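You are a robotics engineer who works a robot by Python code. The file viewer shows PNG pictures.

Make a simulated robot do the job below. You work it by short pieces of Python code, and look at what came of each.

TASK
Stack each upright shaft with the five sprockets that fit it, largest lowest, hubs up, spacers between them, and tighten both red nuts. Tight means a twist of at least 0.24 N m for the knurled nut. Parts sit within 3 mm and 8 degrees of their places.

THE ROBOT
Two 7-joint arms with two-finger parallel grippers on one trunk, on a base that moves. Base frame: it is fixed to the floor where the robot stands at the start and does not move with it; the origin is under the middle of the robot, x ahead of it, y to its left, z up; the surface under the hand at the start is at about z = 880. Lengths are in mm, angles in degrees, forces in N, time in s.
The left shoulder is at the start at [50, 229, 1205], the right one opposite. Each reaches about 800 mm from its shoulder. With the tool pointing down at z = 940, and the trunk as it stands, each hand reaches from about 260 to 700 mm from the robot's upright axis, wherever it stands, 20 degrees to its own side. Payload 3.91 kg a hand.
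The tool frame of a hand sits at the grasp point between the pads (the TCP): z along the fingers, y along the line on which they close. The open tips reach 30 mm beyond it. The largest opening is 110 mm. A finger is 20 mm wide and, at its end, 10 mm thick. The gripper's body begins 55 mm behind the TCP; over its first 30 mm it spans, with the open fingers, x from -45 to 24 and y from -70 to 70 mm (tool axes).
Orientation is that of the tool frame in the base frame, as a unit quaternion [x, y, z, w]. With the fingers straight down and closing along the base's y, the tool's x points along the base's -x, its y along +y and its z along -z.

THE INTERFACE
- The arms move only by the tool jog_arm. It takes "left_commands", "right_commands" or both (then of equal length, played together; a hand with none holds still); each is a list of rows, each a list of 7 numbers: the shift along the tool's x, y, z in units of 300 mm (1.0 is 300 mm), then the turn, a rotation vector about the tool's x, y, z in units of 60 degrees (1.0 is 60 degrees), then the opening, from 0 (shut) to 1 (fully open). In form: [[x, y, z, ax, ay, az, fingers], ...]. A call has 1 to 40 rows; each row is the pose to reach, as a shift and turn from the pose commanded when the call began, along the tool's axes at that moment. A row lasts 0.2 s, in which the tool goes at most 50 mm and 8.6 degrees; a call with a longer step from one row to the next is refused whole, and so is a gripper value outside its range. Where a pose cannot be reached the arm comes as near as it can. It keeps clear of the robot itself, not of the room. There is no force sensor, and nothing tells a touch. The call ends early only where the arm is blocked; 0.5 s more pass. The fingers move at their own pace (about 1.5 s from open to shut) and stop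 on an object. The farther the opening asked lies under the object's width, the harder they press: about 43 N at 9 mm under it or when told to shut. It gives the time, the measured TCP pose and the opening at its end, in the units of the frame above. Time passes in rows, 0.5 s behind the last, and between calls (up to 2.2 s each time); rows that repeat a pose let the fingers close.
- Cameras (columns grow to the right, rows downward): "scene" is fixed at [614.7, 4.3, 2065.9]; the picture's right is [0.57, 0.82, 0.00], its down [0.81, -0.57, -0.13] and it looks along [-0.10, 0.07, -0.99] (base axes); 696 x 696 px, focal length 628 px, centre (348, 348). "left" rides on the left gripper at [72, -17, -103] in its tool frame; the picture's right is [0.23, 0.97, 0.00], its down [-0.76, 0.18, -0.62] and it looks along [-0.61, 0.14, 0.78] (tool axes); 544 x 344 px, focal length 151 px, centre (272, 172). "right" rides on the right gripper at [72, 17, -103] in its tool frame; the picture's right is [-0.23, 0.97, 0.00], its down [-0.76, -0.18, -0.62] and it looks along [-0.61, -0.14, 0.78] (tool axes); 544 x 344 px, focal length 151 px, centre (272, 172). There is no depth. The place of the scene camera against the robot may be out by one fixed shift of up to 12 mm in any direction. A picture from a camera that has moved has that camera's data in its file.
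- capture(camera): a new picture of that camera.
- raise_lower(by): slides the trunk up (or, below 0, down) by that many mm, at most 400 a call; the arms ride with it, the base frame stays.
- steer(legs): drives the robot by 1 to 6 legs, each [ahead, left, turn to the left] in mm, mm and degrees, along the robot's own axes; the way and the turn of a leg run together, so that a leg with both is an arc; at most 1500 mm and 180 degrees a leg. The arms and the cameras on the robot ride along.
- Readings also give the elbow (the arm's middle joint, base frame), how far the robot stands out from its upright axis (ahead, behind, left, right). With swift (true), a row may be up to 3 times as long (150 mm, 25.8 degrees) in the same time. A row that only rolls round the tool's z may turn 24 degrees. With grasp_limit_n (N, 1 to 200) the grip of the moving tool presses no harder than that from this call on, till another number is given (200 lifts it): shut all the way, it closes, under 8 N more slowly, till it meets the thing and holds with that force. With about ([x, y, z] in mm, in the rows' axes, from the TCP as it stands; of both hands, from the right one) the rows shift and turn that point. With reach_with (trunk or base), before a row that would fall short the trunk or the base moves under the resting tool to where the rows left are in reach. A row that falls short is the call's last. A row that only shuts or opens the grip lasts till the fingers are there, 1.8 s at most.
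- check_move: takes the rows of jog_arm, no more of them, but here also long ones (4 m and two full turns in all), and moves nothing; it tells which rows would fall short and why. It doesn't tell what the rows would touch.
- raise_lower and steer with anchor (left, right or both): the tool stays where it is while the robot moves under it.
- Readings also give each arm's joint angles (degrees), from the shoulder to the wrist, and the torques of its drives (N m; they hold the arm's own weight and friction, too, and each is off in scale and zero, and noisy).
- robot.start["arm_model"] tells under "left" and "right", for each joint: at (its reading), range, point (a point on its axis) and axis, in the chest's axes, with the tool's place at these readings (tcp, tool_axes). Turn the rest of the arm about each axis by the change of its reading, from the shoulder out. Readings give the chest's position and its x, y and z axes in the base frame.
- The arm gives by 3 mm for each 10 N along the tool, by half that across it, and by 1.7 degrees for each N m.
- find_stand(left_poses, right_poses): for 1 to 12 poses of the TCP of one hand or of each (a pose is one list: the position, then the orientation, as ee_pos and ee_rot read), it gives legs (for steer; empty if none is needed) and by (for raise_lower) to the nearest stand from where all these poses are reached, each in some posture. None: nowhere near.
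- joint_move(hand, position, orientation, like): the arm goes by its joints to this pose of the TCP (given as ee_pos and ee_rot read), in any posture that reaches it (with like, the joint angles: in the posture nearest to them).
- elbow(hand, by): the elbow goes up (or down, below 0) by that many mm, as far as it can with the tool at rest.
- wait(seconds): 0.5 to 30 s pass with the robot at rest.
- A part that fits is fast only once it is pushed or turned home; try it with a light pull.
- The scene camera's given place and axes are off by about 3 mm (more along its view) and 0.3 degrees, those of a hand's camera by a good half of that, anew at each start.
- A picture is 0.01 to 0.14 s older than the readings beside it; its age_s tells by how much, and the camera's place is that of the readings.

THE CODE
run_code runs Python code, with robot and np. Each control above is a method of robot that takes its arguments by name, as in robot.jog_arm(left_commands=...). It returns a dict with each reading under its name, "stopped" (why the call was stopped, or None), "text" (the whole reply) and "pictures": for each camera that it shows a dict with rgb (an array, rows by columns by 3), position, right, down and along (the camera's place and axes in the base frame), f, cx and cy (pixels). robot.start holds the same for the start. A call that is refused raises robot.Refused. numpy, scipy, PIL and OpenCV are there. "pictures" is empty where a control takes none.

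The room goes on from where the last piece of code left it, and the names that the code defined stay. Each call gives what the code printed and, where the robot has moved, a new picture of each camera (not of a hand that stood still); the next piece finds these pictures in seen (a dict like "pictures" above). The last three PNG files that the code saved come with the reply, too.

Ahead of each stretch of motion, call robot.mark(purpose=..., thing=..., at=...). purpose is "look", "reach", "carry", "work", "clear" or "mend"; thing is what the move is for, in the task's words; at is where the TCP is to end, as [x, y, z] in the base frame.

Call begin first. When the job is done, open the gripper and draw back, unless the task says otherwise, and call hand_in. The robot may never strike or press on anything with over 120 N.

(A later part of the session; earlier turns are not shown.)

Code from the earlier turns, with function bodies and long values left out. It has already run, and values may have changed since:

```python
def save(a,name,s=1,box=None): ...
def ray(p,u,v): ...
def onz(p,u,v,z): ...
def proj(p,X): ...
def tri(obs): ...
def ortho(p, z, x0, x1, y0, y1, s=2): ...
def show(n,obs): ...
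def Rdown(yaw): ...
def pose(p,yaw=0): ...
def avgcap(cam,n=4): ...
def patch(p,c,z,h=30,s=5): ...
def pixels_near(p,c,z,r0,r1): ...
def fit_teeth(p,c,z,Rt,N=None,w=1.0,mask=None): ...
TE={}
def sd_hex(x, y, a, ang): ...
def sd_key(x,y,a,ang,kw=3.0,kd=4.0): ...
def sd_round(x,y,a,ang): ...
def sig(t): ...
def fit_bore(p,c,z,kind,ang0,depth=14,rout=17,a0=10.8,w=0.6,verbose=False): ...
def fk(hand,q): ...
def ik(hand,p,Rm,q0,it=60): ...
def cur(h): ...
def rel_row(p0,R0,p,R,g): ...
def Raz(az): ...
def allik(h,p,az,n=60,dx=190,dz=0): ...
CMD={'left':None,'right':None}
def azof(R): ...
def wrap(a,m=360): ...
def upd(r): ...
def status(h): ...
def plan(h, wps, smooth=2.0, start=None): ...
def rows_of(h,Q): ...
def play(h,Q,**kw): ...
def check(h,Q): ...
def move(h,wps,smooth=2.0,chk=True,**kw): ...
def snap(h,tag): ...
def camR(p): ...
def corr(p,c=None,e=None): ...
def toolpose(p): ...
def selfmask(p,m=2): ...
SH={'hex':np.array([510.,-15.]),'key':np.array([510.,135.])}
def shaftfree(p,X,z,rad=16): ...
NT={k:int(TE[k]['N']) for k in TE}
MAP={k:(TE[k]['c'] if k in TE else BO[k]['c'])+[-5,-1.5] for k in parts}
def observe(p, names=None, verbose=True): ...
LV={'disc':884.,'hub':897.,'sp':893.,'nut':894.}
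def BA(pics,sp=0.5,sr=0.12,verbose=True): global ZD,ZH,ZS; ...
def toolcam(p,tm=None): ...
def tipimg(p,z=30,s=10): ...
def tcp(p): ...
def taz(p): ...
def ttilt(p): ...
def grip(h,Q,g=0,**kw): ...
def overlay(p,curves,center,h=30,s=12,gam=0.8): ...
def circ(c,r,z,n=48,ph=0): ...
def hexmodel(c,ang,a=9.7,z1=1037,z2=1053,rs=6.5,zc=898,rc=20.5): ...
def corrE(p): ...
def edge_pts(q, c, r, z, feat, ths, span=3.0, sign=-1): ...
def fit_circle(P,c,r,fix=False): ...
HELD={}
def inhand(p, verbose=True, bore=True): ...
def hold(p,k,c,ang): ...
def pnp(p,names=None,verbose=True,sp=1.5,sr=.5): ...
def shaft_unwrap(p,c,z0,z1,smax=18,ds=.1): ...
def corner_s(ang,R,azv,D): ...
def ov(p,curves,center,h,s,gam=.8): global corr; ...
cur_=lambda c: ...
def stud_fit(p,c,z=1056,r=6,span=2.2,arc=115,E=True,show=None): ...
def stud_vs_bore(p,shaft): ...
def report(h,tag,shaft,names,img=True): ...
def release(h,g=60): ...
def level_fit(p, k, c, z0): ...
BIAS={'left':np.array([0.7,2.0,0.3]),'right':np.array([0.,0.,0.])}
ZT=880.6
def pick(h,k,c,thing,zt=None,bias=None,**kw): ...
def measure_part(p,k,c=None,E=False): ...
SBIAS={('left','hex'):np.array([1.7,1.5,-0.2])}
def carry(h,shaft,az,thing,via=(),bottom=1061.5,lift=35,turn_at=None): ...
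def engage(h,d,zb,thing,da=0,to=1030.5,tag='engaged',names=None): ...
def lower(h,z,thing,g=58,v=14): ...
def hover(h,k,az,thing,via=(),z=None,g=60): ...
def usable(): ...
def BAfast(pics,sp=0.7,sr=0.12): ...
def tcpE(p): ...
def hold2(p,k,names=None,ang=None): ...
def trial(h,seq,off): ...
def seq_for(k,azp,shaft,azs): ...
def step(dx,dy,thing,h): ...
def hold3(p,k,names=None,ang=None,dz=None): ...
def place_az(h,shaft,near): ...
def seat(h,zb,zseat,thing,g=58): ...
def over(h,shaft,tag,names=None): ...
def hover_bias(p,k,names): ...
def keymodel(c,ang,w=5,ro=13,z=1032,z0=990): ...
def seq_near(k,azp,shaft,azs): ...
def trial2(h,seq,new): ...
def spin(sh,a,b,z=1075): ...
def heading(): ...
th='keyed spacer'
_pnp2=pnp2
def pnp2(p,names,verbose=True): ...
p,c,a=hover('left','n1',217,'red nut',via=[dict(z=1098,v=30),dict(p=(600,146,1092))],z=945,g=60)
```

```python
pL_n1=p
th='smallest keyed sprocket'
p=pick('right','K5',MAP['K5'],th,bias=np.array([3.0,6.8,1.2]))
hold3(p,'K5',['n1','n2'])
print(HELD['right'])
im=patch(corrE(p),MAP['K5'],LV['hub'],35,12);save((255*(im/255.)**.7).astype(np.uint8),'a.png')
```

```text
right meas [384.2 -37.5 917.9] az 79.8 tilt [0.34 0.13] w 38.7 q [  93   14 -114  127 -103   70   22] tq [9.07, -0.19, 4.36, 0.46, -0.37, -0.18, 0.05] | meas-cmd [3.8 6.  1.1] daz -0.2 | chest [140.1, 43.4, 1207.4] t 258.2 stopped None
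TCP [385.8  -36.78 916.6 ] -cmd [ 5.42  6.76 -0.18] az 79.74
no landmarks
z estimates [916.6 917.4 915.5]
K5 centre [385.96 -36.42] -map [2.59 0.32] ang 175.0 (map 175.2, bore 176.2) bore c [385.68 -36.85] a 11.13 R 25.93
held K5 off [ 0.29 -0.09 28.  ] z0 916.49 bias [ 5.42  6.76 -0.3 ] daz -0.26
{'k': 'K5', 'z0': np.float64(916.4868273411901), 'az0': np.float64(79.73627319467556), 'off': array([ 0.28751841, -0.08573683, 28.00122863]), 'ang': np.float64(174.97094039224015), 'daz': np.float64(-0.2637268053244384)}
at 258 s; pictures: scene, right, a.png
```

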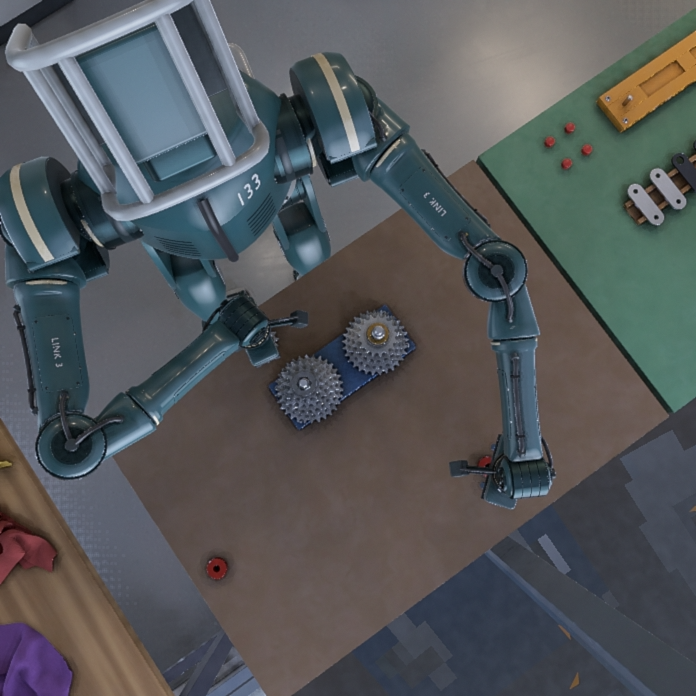

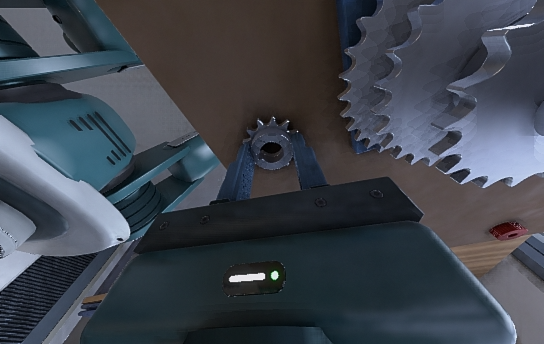

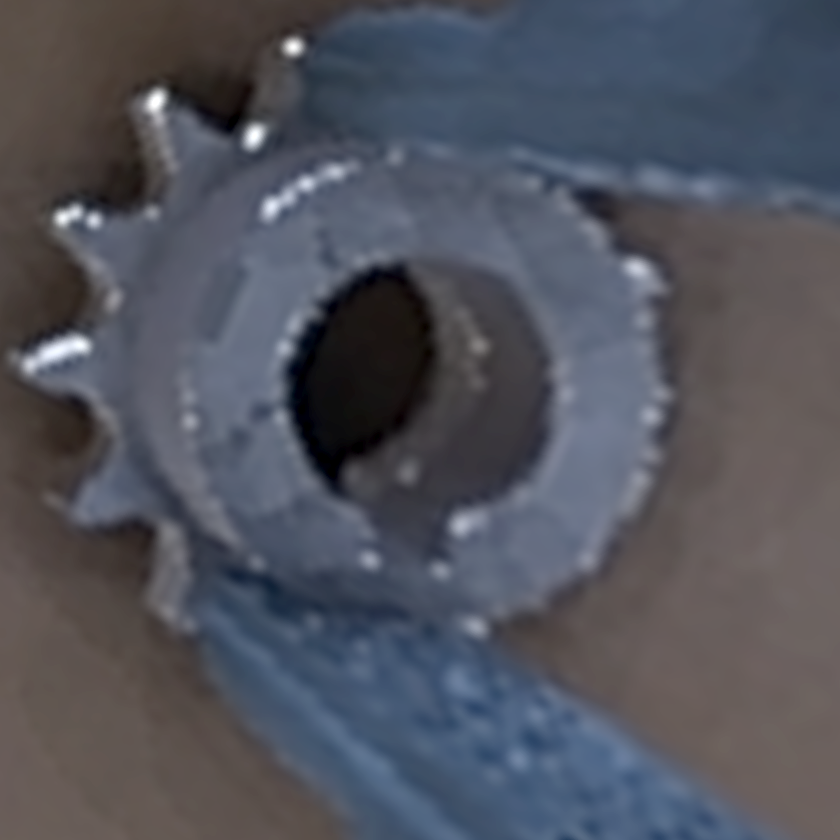

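```python
HELD['right']['z0']=917.0;HELD['right']['ang']=175.2;HELD['right']['daz']=-0.25
SBIAS['right','key']=np.array([4.3,5.3,1.3])
az=place_az('right','key',175);print(az)
carry('right','key',az,th,via=[(410,30)],lift=130)
p,d,zb=over('right','key','K5 over',names=['n1','n2'])
q=corr(p);M=selfmask(p,1.5)
for k,z,c in [('K4',998.3,SH['key']),('K1',908.3,SH['key'])]:
    cc=np.array(c)
    for i in range(3):
        t=fit_teeth(q,cc,z,TE[k]['R']+3,N=NT[k],w=1,mask=lambda U,V,X:M[V,U]);cc=t['c']
    print(k,np.round(cc-c,2),'R',round(t['R'],2),TE[k]['R'])
save(p['rgb'],'b.png',8,(220,50,330,180))
```

```text
174.78627319467557
right meas [ 510.8  134.3 1098.9] az 174.4 tilt [0.24 0.22] w 38.7 q [102 -16 -86  77 -79  93 -95] tq [10.29, 3.19, 5.95, -1.48, -0.13, -0.23, 0.04] | meas-cmd [4.  5.6 2.3] daz -0.4 | chest [139.5, 43.0, 1205.6] t 262.8 stopped None
no landmarks
TCP [ 510.66  136.   1098.86] az 174.42 tilt [0.19 0.33] {'pred': [510.46, 136.1], 'pang': 269.89, 'teeth': [490.84, 126.76], 'tang': 264.68, 'R': 30.53, 'bore': [511.17, 135.85], 'bang': 268.26, 'a': 11.39, 'bottom': 1062.55}
bias [3.87 7.34 2.26] err [ 0.34 -2.2 ] err by bore [-0.37 -1.95] bottom 1062.5 cmd [ 506.79  128.66 1096.6 ] 174.8
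K4 [-0.02  0.81] R 33.98 34.323931205883824
K1 [0.33 0.62] R 58.04 58.36514464338701
at 263 s; pictures: scene, right, a.png, b.png
```

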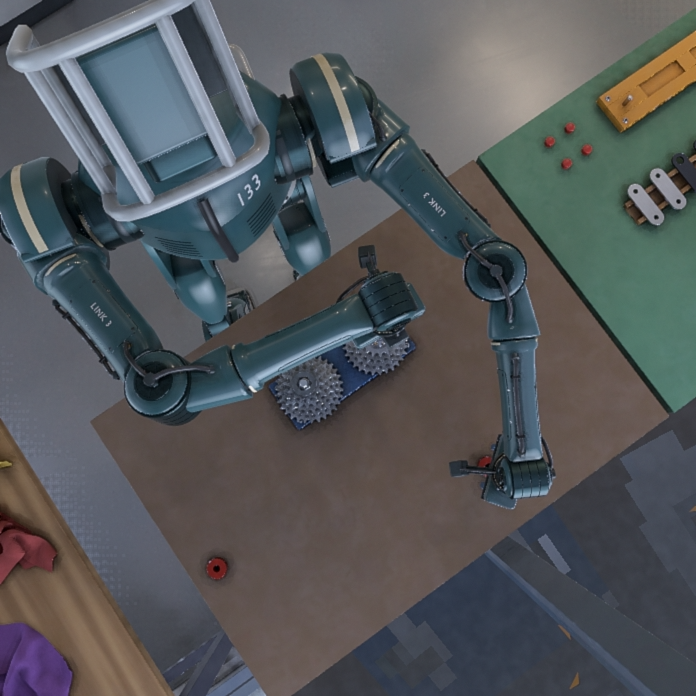

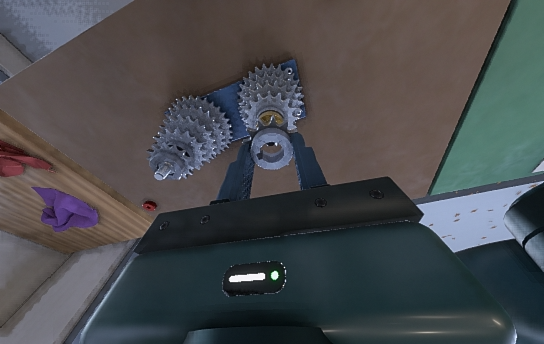

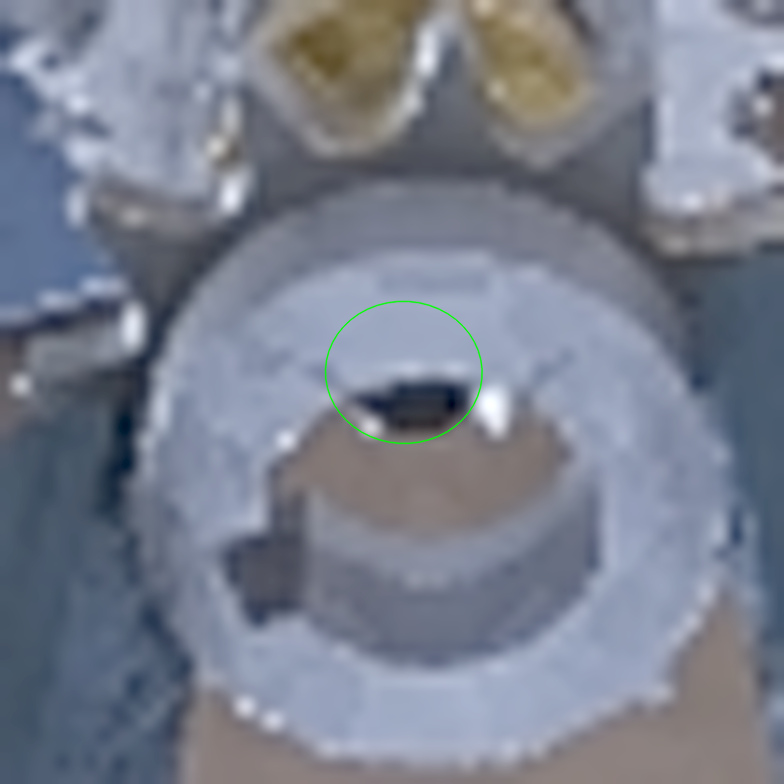

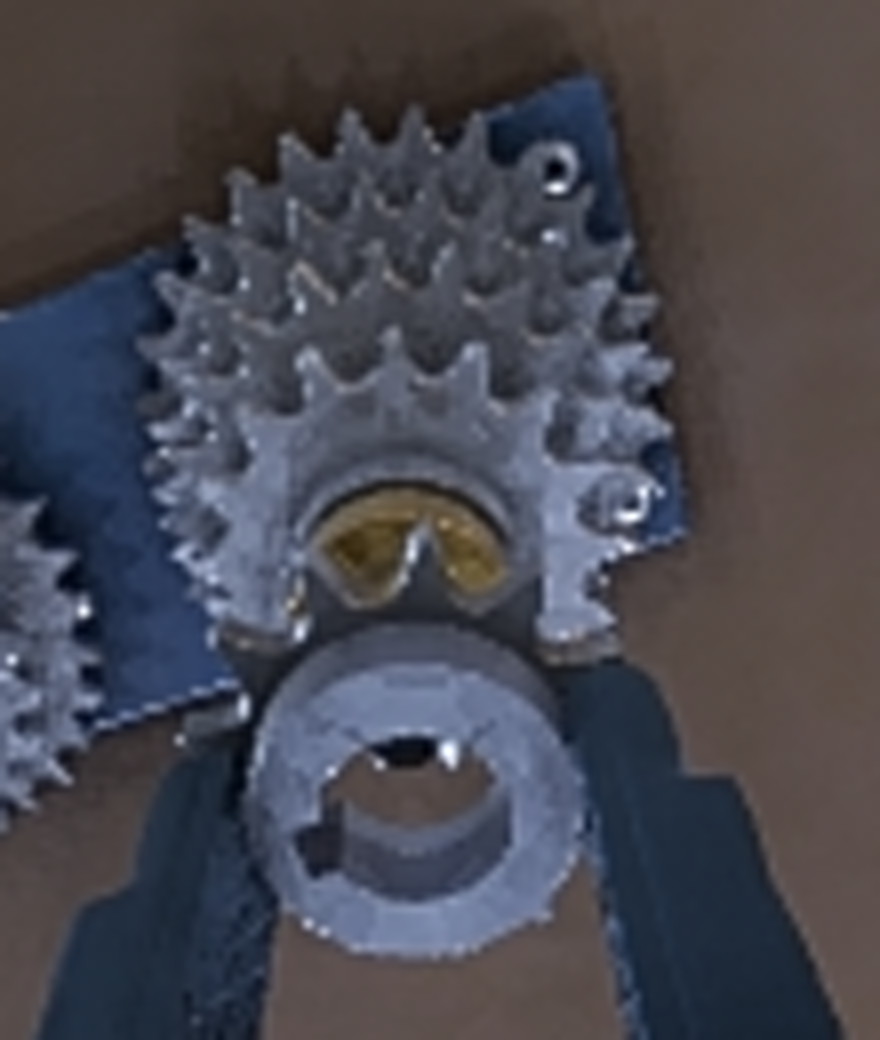

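```python
p,zb2=engage('right',np.array([0.0,-0.9]),1062.2,th,da=0.3,to=1027,names=['n1','n2'])
save(p['rgb'],'b.png',8,(220,70,330,190))
```

```text
right meas [ 511.   132.7 1062. ] az 174.8 tilt [0.14 0.45] w 38.7 q [ 99 -15 -90  79 -81  90 -94] tq [10.69, 2.22, 6.0, -1.54, -0.43, -0.05, 0.01] | meas-cmd [4.2 4.9 0.6] daz -0.2 | chest [139.5, 43.2, 1205.6] t 264.8 stopped None
no landmarks
bottom 1024.6 (asked 1027.0) bias [ 5.17  6.58 -0.47]
at 265 s; pictures: scene, right, b.png
```

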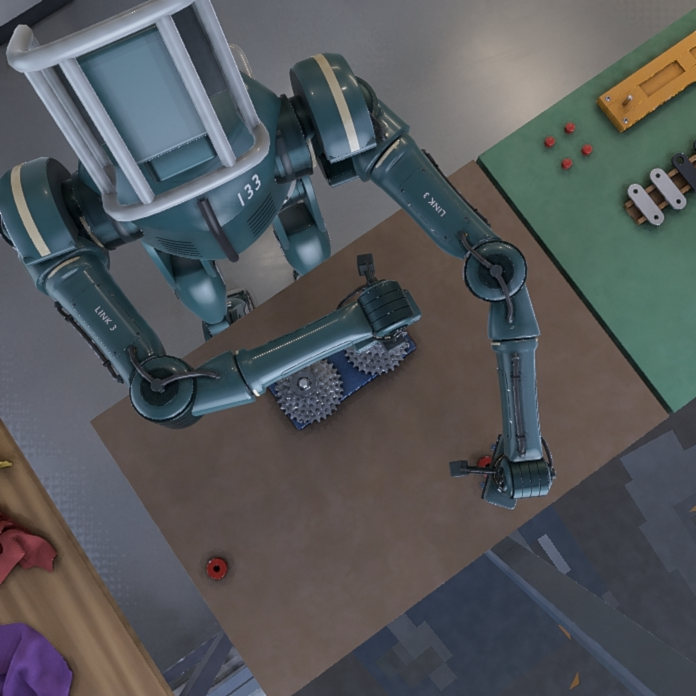

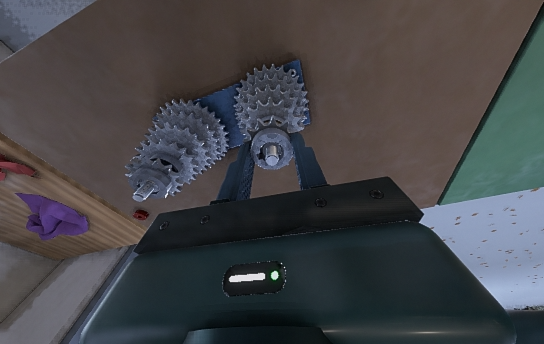

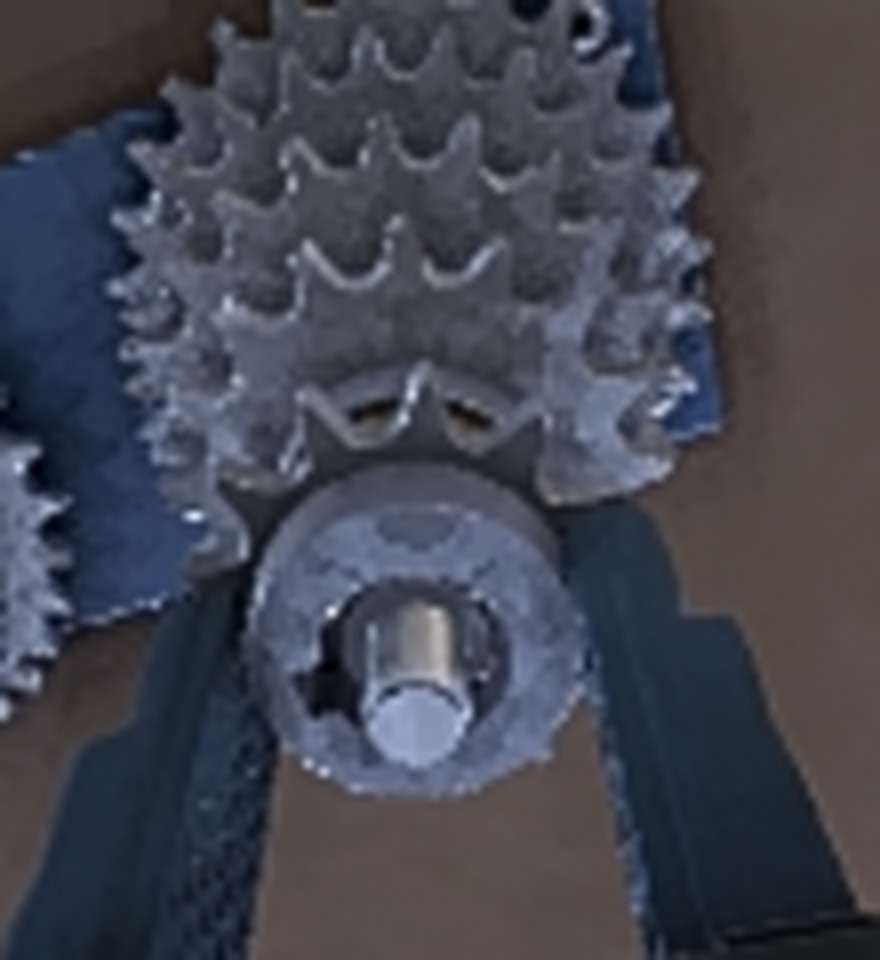

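```python
p=seat('right',1025.2,1022.7,th,g=58)
save(p['rgb'],'b.png',6,(110,50,330,220))
```

```text
right meas [ 510.5  130.4 1061. ] az 174.8 tilt [0.02 0.46] w 38.7 q [ 99 -15 -90  79 -81  89 -95] tq [10.09, 3.81, 5.68, -2.07, -0.79, 0.01, -0.01] | meas-cmd [3.7 2.6 1.7] daz -0.2 | chest [139.2, 43.3, 1205.6] t 265.4 stopped None
right meas [ 512.4  131.4 1059.9] az 174.8 tilt [0.02 0.46] w 57.9 q [ 98 -15 -90  79 -81  89 -95] tq [10.38, 1.56, 5.4, -1.31, -0.14, -0.2, -0.02] | meas-cmd [5.6 3.6 0.6] daz -0.2 | chest [139.4, 43.1, 1205.6] t 266.2 stopped None
at 266 s; pictures: scene, right, b.png
```

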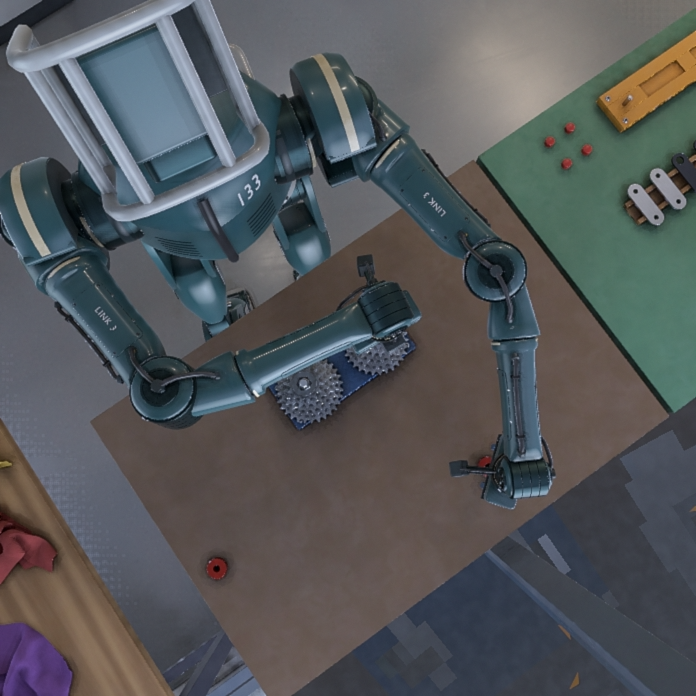

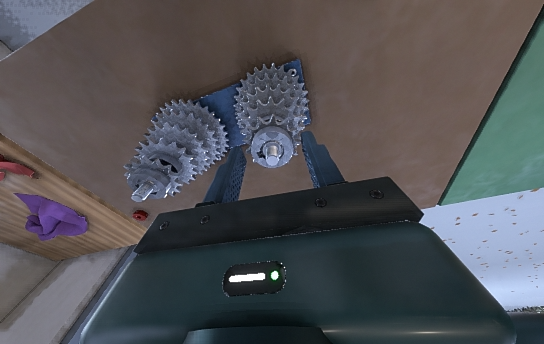

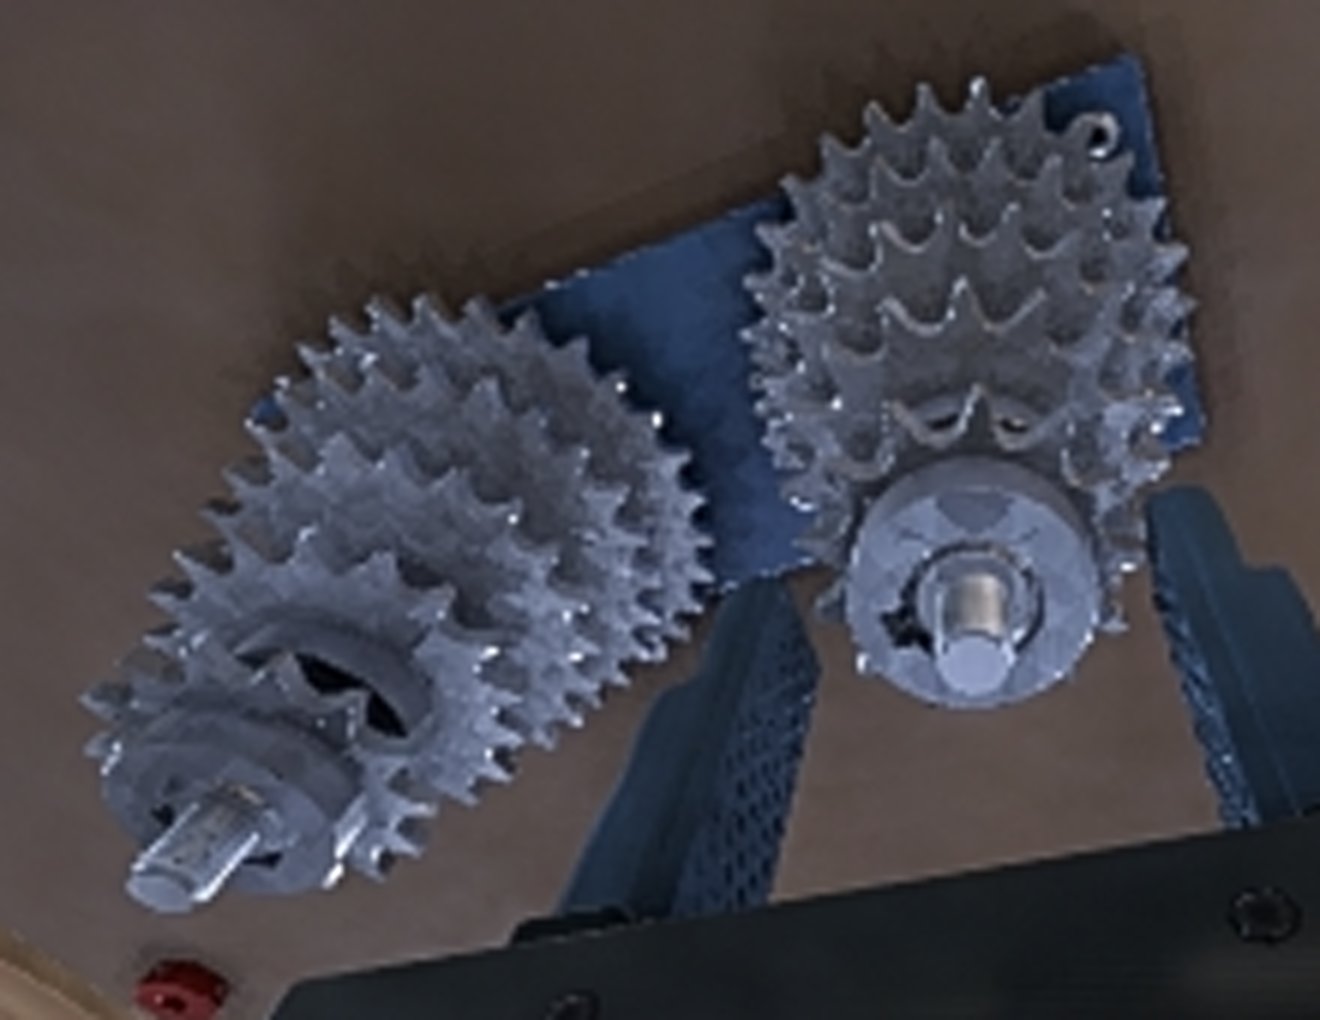

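```python
p['E']=np.zeros(6)
for i,k in enumerate(['K1','K2','K3','K4','K5']):
    try: level_fit(p,k,SH['key'],908.3+30*i)
    except Exception as e: print(k,e)
for i,k in enumerate(['H1','H2','H3','H4','H5']):
    try: level_fit(p,k,SH['hex'],908.3+30*i)
    except Exception as e: print(k,e)
pStacks=p
BIAS['right']=np.array([3.5,4.5,0.8])
m=MAP['n2'];b=BIAS['right']
wps=[dict(z=1100,v=30),dict(p=(595,-105,1098)),dict(p=(m[0]-b[0],m[1]-b[1],945+28),az=175,g=60),dict(z=945,v=22)]
print(check('right',plan('right',wps)))
```

```text
K1 disc top z 908.5 centre [510.7 133.5] R 57.7 (58.4) phase 10.2
K2 disc top z 941.0 centre [510.6 133.2] R 49.8 (50.2) phase 10.7
K3 disc top z 968.6 centre [510.5 132.8] R 42.1 (42.1) phase 12.7
K4 disc top z 996.6 centre [510.8 133.8] R 34.1 (34.3) phase 15.7
K5 disc top z 1035.4 centre [510.7 133.6] R 24.0 (26.4) phase 20.8
H1 disc top z 908.8 centre [511.7 -16. ] R 60.4 (60.3) phase 6.4
H2 disc top z 938.6 centre [511.4 -16.1] R 51.5 (52.3) phase 11.8
H3 disc top z 968.2 centre [511.5 -16.1] R 44.0 (44.3) phase 14.1
H4 disc top z 998.0 centre [511.5 -16.1] R 36.1 (36.1) phase 9.8
H5 disc top z 1025.9 centre [509.3 -17. ] R 29.8 (28.3) phase 25.4
every row is in reach
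at 266 s; pictures: scene
```

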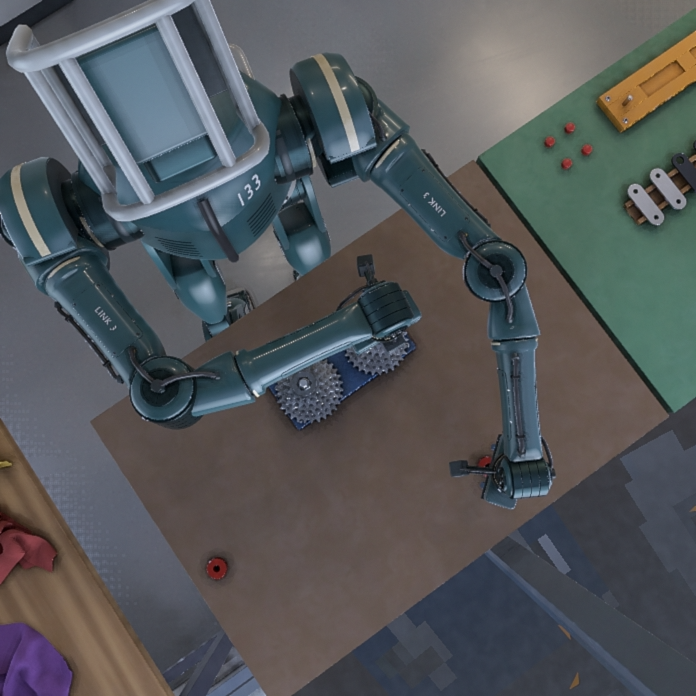

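```python
cv=[(circ(SH['key'],19.8,1040.7),(0,255,0)),(circ(SH['key'],TE['K5']['R']+3,1028.3),(255,255,0)),(circ(SH['key'],5,1057.6),(255,0,0))]
save(ov(p,cv,np.r_[SH['key'],1040],34,14,.8),'a.png')
cv=[(circ(SH['hex'],19.8,1040.7),(0,255,0)),(circ(SH['hex'],TE['H5']['R']+3,1028.3),(255,255,0)),(circ(SH['hex'],5,1057.6),(255,0,0))]
save(ov(p,cv,np.r_[SH['hex'],1040],34,14,.8),'b.png')
```

```text
at 266 s; pictures: a.png, b.png
```

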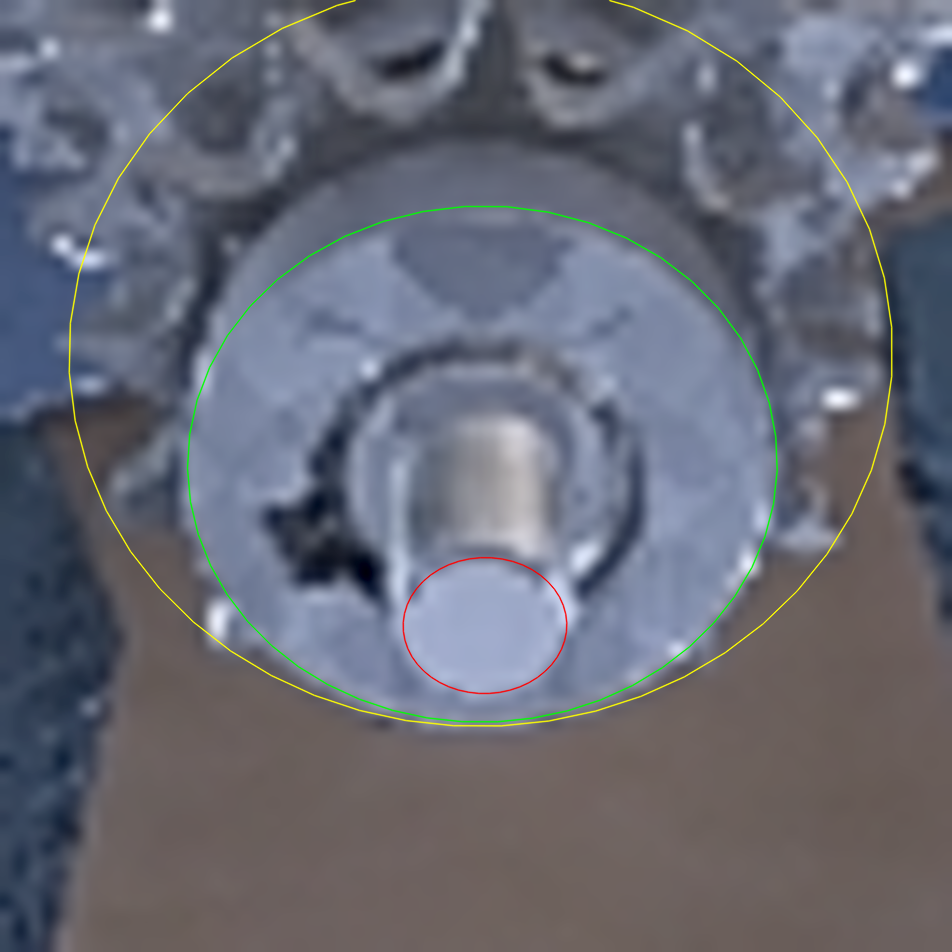

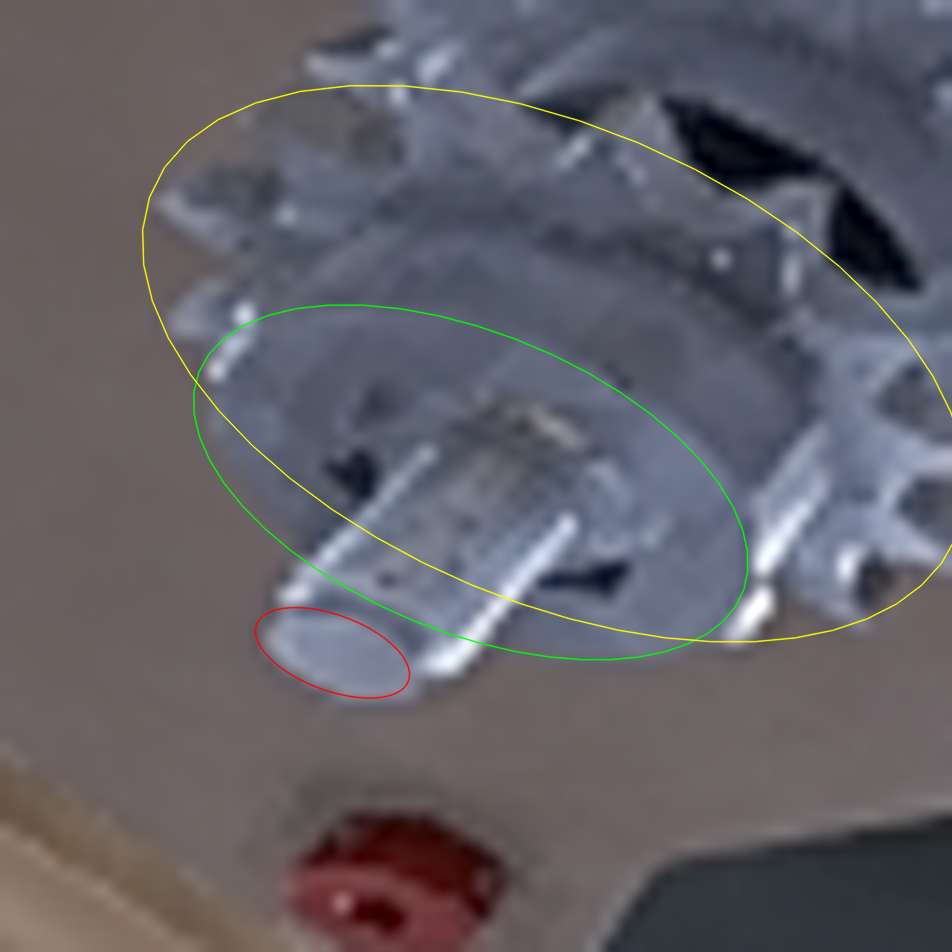

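```python
p,c,a=hover('right','n2',175,'red nut',via=[dict(z=1100,v=30),dict(p=(595,-105,1098))],z=945,g=60)
pR_n2=p
```

```text
right meas [ 680.1 -338.2  942.5] az 174.5 tilt [0.13 0.22] w 59.1 q [  84   27  -93   51  -90   82 -164] tq [13.51, -0.02, 3.94, -1.1, -0.21, -0.24, 0.02] | meas-cmd [ 2.6  3.4 -2.5] daz -0.5 | chest [140.9, 42.8, 1205.7] t 270.1 stopped None
TCP-cmd [ 1.39  3.73 -3.13] az 174.59
n2 centre [ 680.36 -338.37] -map [-0.68 -1.25] ang 0.0 (map 0.0, bore 0.0) bore c [ 680.36 -338.37] a 5.86
at 270 s; pictures: scene, right, a.png
```

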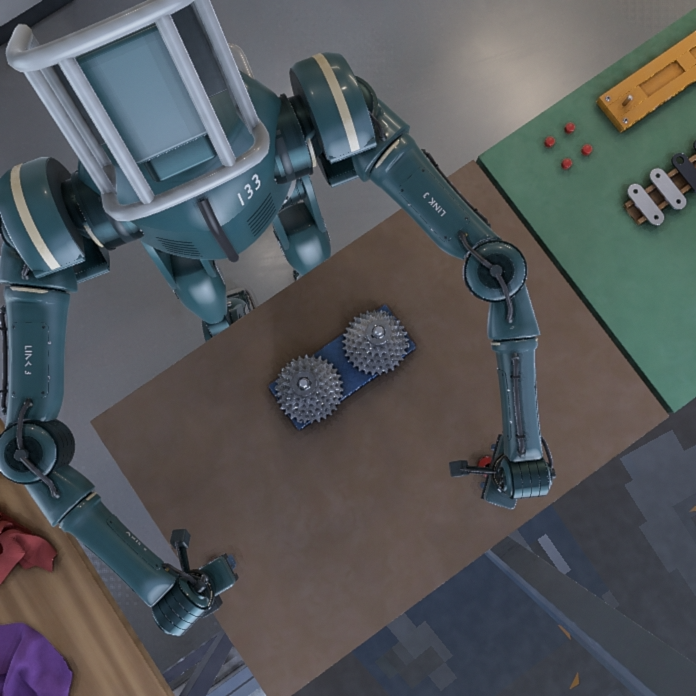

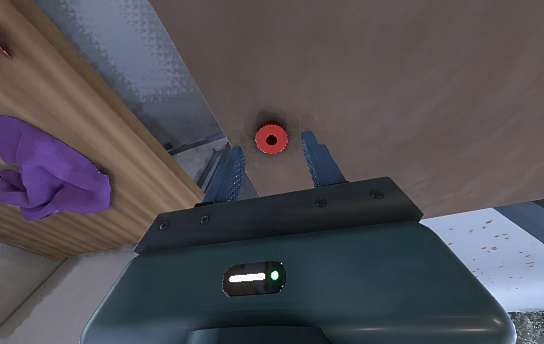

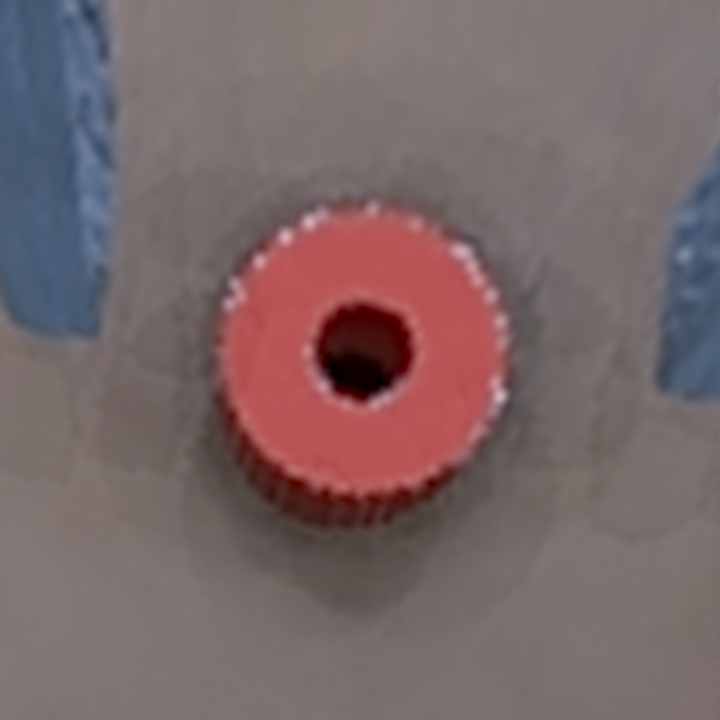

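```python
th='red nut'
p=pick('left','n1',MAP['n1'],th,zt=ZT+2.6,bias=np.array([4.1,3.0,-1.6]))
hold3(p,'n1',['n2'])
print(HELD['left'])
im=patch(corrE(p),MAP['n1'],LV['nut'],30,14);save((255*(im/255.)**.7).astype(np.uint8),'a.png')
```

```text
left meas [814.1 170.  913.9] az -142.4 tilt [0. 0.] w 34.0 q [  85   24 -104   39  100  -76   66] tq [17.48, 0.53, 2.91, -0.67, -0.01, -0.08, -0.02] | meas-cmd [ 2.2  1.9 -0.9] daz 0.6 | chest [140.9, 42.8, 1205.7] t 271.9 stopped None
TCP [815.55 171.92 914.27] -cmd [ 3.6   3.86 -0.53] az -142.53
no landmarks
z estimates [914.3 913.9]
n1 centre [814.93 171.42] -map [-1.12  0.36] ang 0.0 (map 0.0, bore 0.0) bore c [814.93 171.42] a 5.88 
held n1 off [ 8.5e-01 -1.0e-02  2.8e+01] z0 914.15 bias [ 3.6   3.86 -0.65] daz 0.47
{'k': 'n1', 'z0': np.float64(914.1477622940123), 'az0': np.float64(-142.53049084785684), 'off': array([ 8.46338663e-01, -1.11562386e-02,  2.79984485e+01]), 'ang': np.float64(0.0), 'daz': np.float64(0.46950915214313227)}
at 272 s; pictures: scene, left, a.png
```

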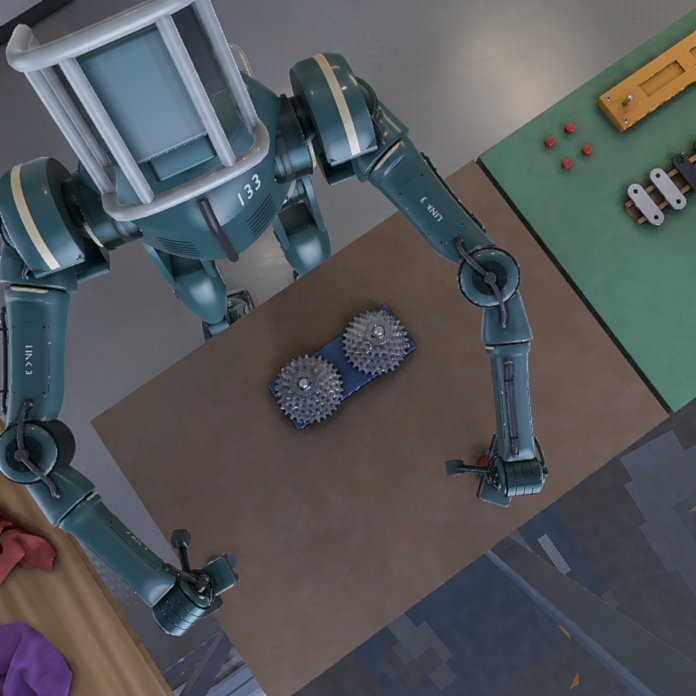

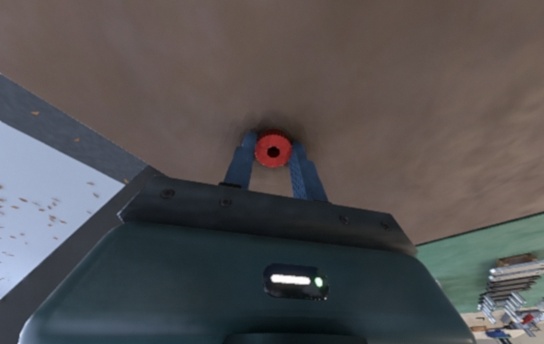

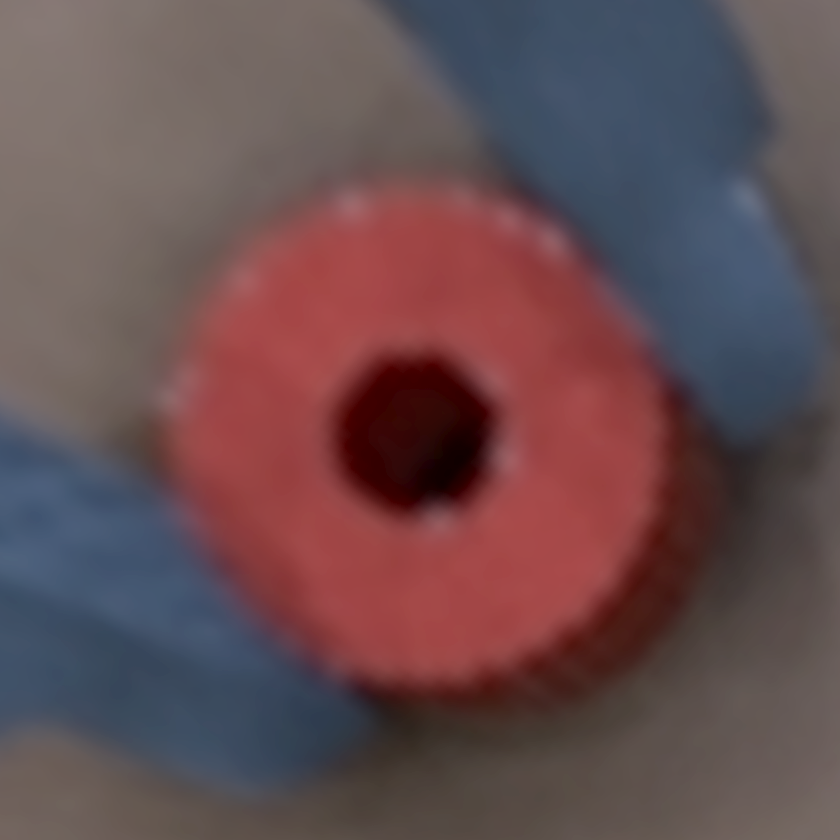

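```python
SBIAS['left','key']=np.array([3.9,1.8,-1.8])
HELD['left']['off'][0]=0.9
carry('left','key',252,th,via=[(700,158,1060)],lift=30,bottom=1062.5)
def stackref(p,shaft,verbose=True):
    q=corr(p);M=selfmask(p,1.5);out=[]
    for i,k in enumerate(['K1','K2','K3','K4','K5'] if shaft=='key' else ['H1','H2','H3','H4','H5']):
        cc=np.array(SH[shaft]);z=908.3+30*i
        try:
            for j in range(3):
                t=fit_teeth(q,cc,z,TE[k]['R']+3,N=NT[k],w=1,mask=lambda U,V,X:M[V,U]);cc=t['c']
            out.append(cc-SH[shaft])
            if verbose: print(k,np.round(cc-SH[shaft],2),'R %.2f (%.2f)'%(t['R'],TE[k]['R']),'ph %.1f'%t['ph'])
        except Exception as e: print(k,'fail');out.append([np.nan]*2)
    return np.array(out)
p,d,zb=over('left','key','n1 over',names=['n2'])
stackref(p,'key');stackref(p,'hex')
cv=[(circ(SH['key'],19.8,1040.7),(0,255,0)),(circ(SH['key'],TE['K5']['R']+2,1028.3),(255,255,0)),(circ(SH['hex'],5,1057.6),(255,0,0))]
save(ov(p,cv,np.r_[SH['key'],1045],40,12,.8),'a.png')
save(p['rgb'],'b.png',6,(200,0,350,180))
```

```text
left meas [ 508.9  132.2 1095.8] az -107.6 tilt [0.28 0.2 ] w 34.3 q [ 118   50 -104  128  109  -86  161] tq [9.5, -1.92, 3.96, -1.57, -0.08, 0.05, -0.12] | meas-cmd [ 1.7 -0.8 -2. ] daz 0.4 | chest [140.0, 43.4, 1204.0] t 274.8 stopped None
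no landmarks
TCP [ 510.63  134.06 1094.78] az -107.51 tilt [0.29 0.24] {'pred': [510.52, 133.32], 'pang': 35.02, 'bore': [511.22, 135.86], 'bang': 35.02, 'a': 8.78, 'bottom': 1061.32}
bias [ 3.46  1.1  -3.07] err [0.28 0.58] err by bore [-0.42 -1.96] bottom 1061.3 cmd [ 507.17  132.96 1097.85] 252.0
K1 [-0.6  -1.01] R 58.31 (58.37) ph 10.6
K2 [21.33 42.69] R 572.41 (50.18) ph 7.3
K3 [ 0.27 -0.51] R 42.90 (42.15) ph 12.7
K4 [11.36 13.27] R 53.74 (34.32) ph 16.6
K5 [-15.69   6.37] R 55.70 (26.44) ph 1.0
H1 [ 0.06 -1.04] R 60.69 (60.28) ph 5.7
H2 [ 0.42 -2.72] R 55.51 (52.32) ph 11.3
H3 [ 0.14 -0.72] R 43.95 (44.31) ph 13.2
code6:18: RuntimeWarning: Mean of empty slice.
  F={n:np.sum((g[m]-g[m].mean())*np.exp(1j*n*th[m])) for n in range(10,40)}
numpy/_core/_methods.py:144: RuntimeWarning: invalid value encountered in scalar divide
  ret = ret.dtype.type(ret / rcount)
H4 [ 2.81 16.01] R 38.91 (36.14) ph 0.7
H5 fail
at 275 s; pictures: scene, left, a.png, b.png
```

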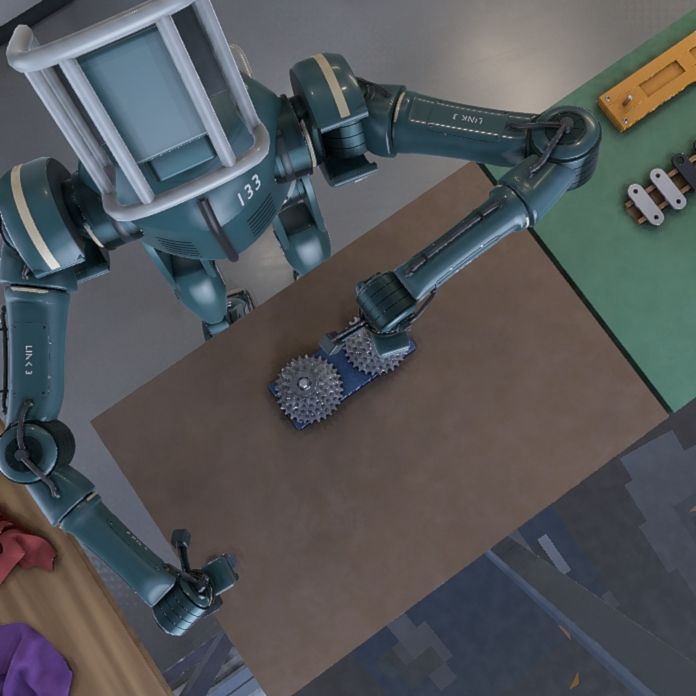

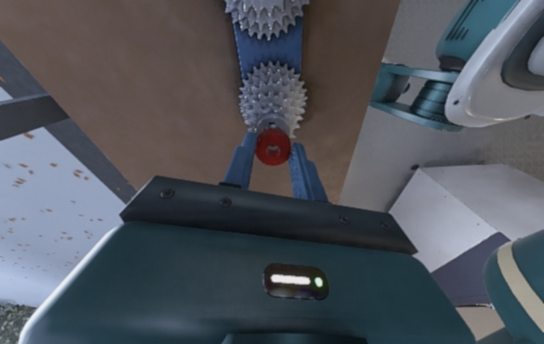

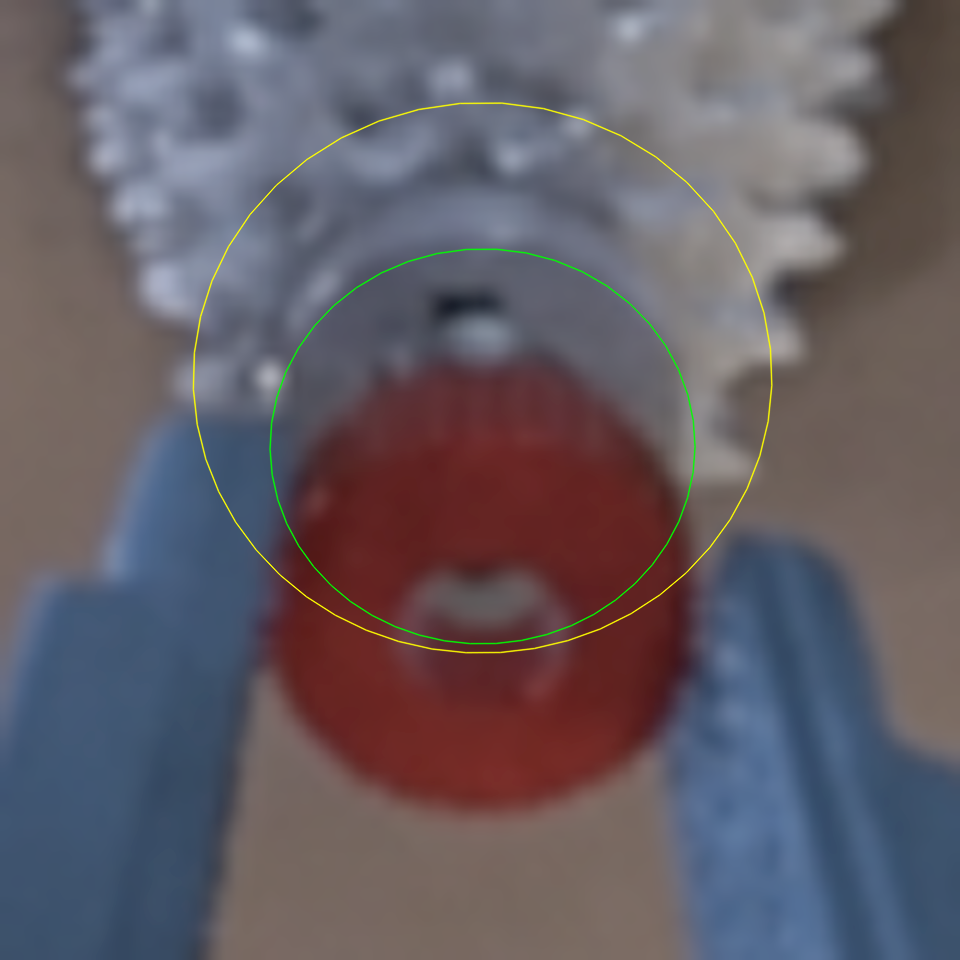

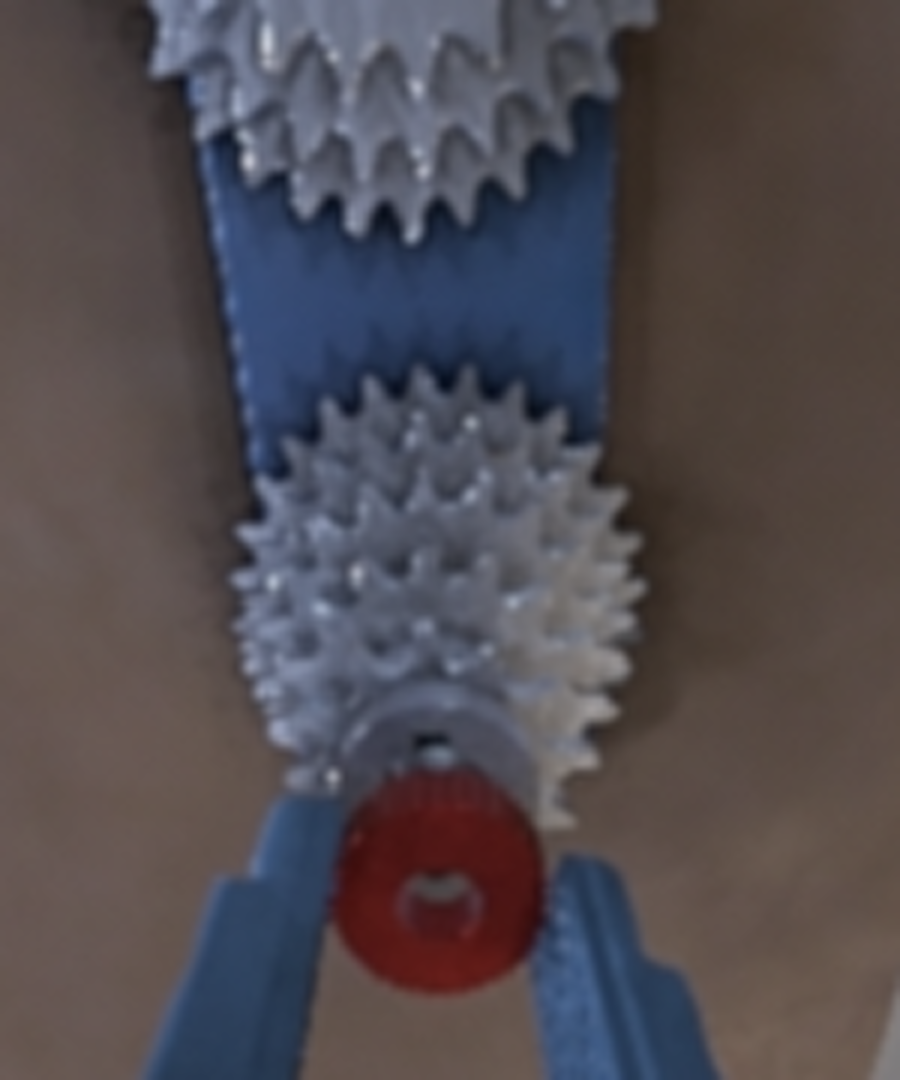

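```python
c0,a0=CMD['left'];g=c0+[0,-0.1,-7]
robot.mark(purpose='carry',thing='red nut',at=[float(v) for v in g])
move('left',[dict(p=g,v=2.5)],smooth=1)
p=snap('left','n1 on stud');p['E']=np.zeros(6);o=inhand(p,bore=False)
def nutview(p,shaft,name='a.png'):
    cv=[(circ(SH[shaft],5,1057.6),(0,255,0))]
    save(ov(p,cv,np.r_[SH[shaft],1052],34,13,.6),name)
nutview(p,'key')
c,a=CMD['left']
print(robot.check_move(left_commands=rows_of('left',np.array([np.r_[c,a-x,0] for x in range(20,341,20)])))['text'])
```

```text
left meas [ 509.8  131.4 1089.3] az -107.6 tilt [0.34 0.11] w 34.3 q [ 117   51 -104  128  108  -86  161] tq [9.32, -1.78, 3.74, -1.09, 0.05, -0.2, -0.01] | meas-cmd [ 2.6 -1.5 -1.5] daz 0.4 | chest [140.1, 43.2, 1204.0] t 275.9 stopped None
TCP [ 510.13  133.26 1089.26] az -107.52 tilt [0.34 0.07] {'pred': [510.04, 132.43], 'pang': 35.01, 'bottom': 1055.8}
every row is in reach
at 276 s; pictures: scene, left, a.png
```

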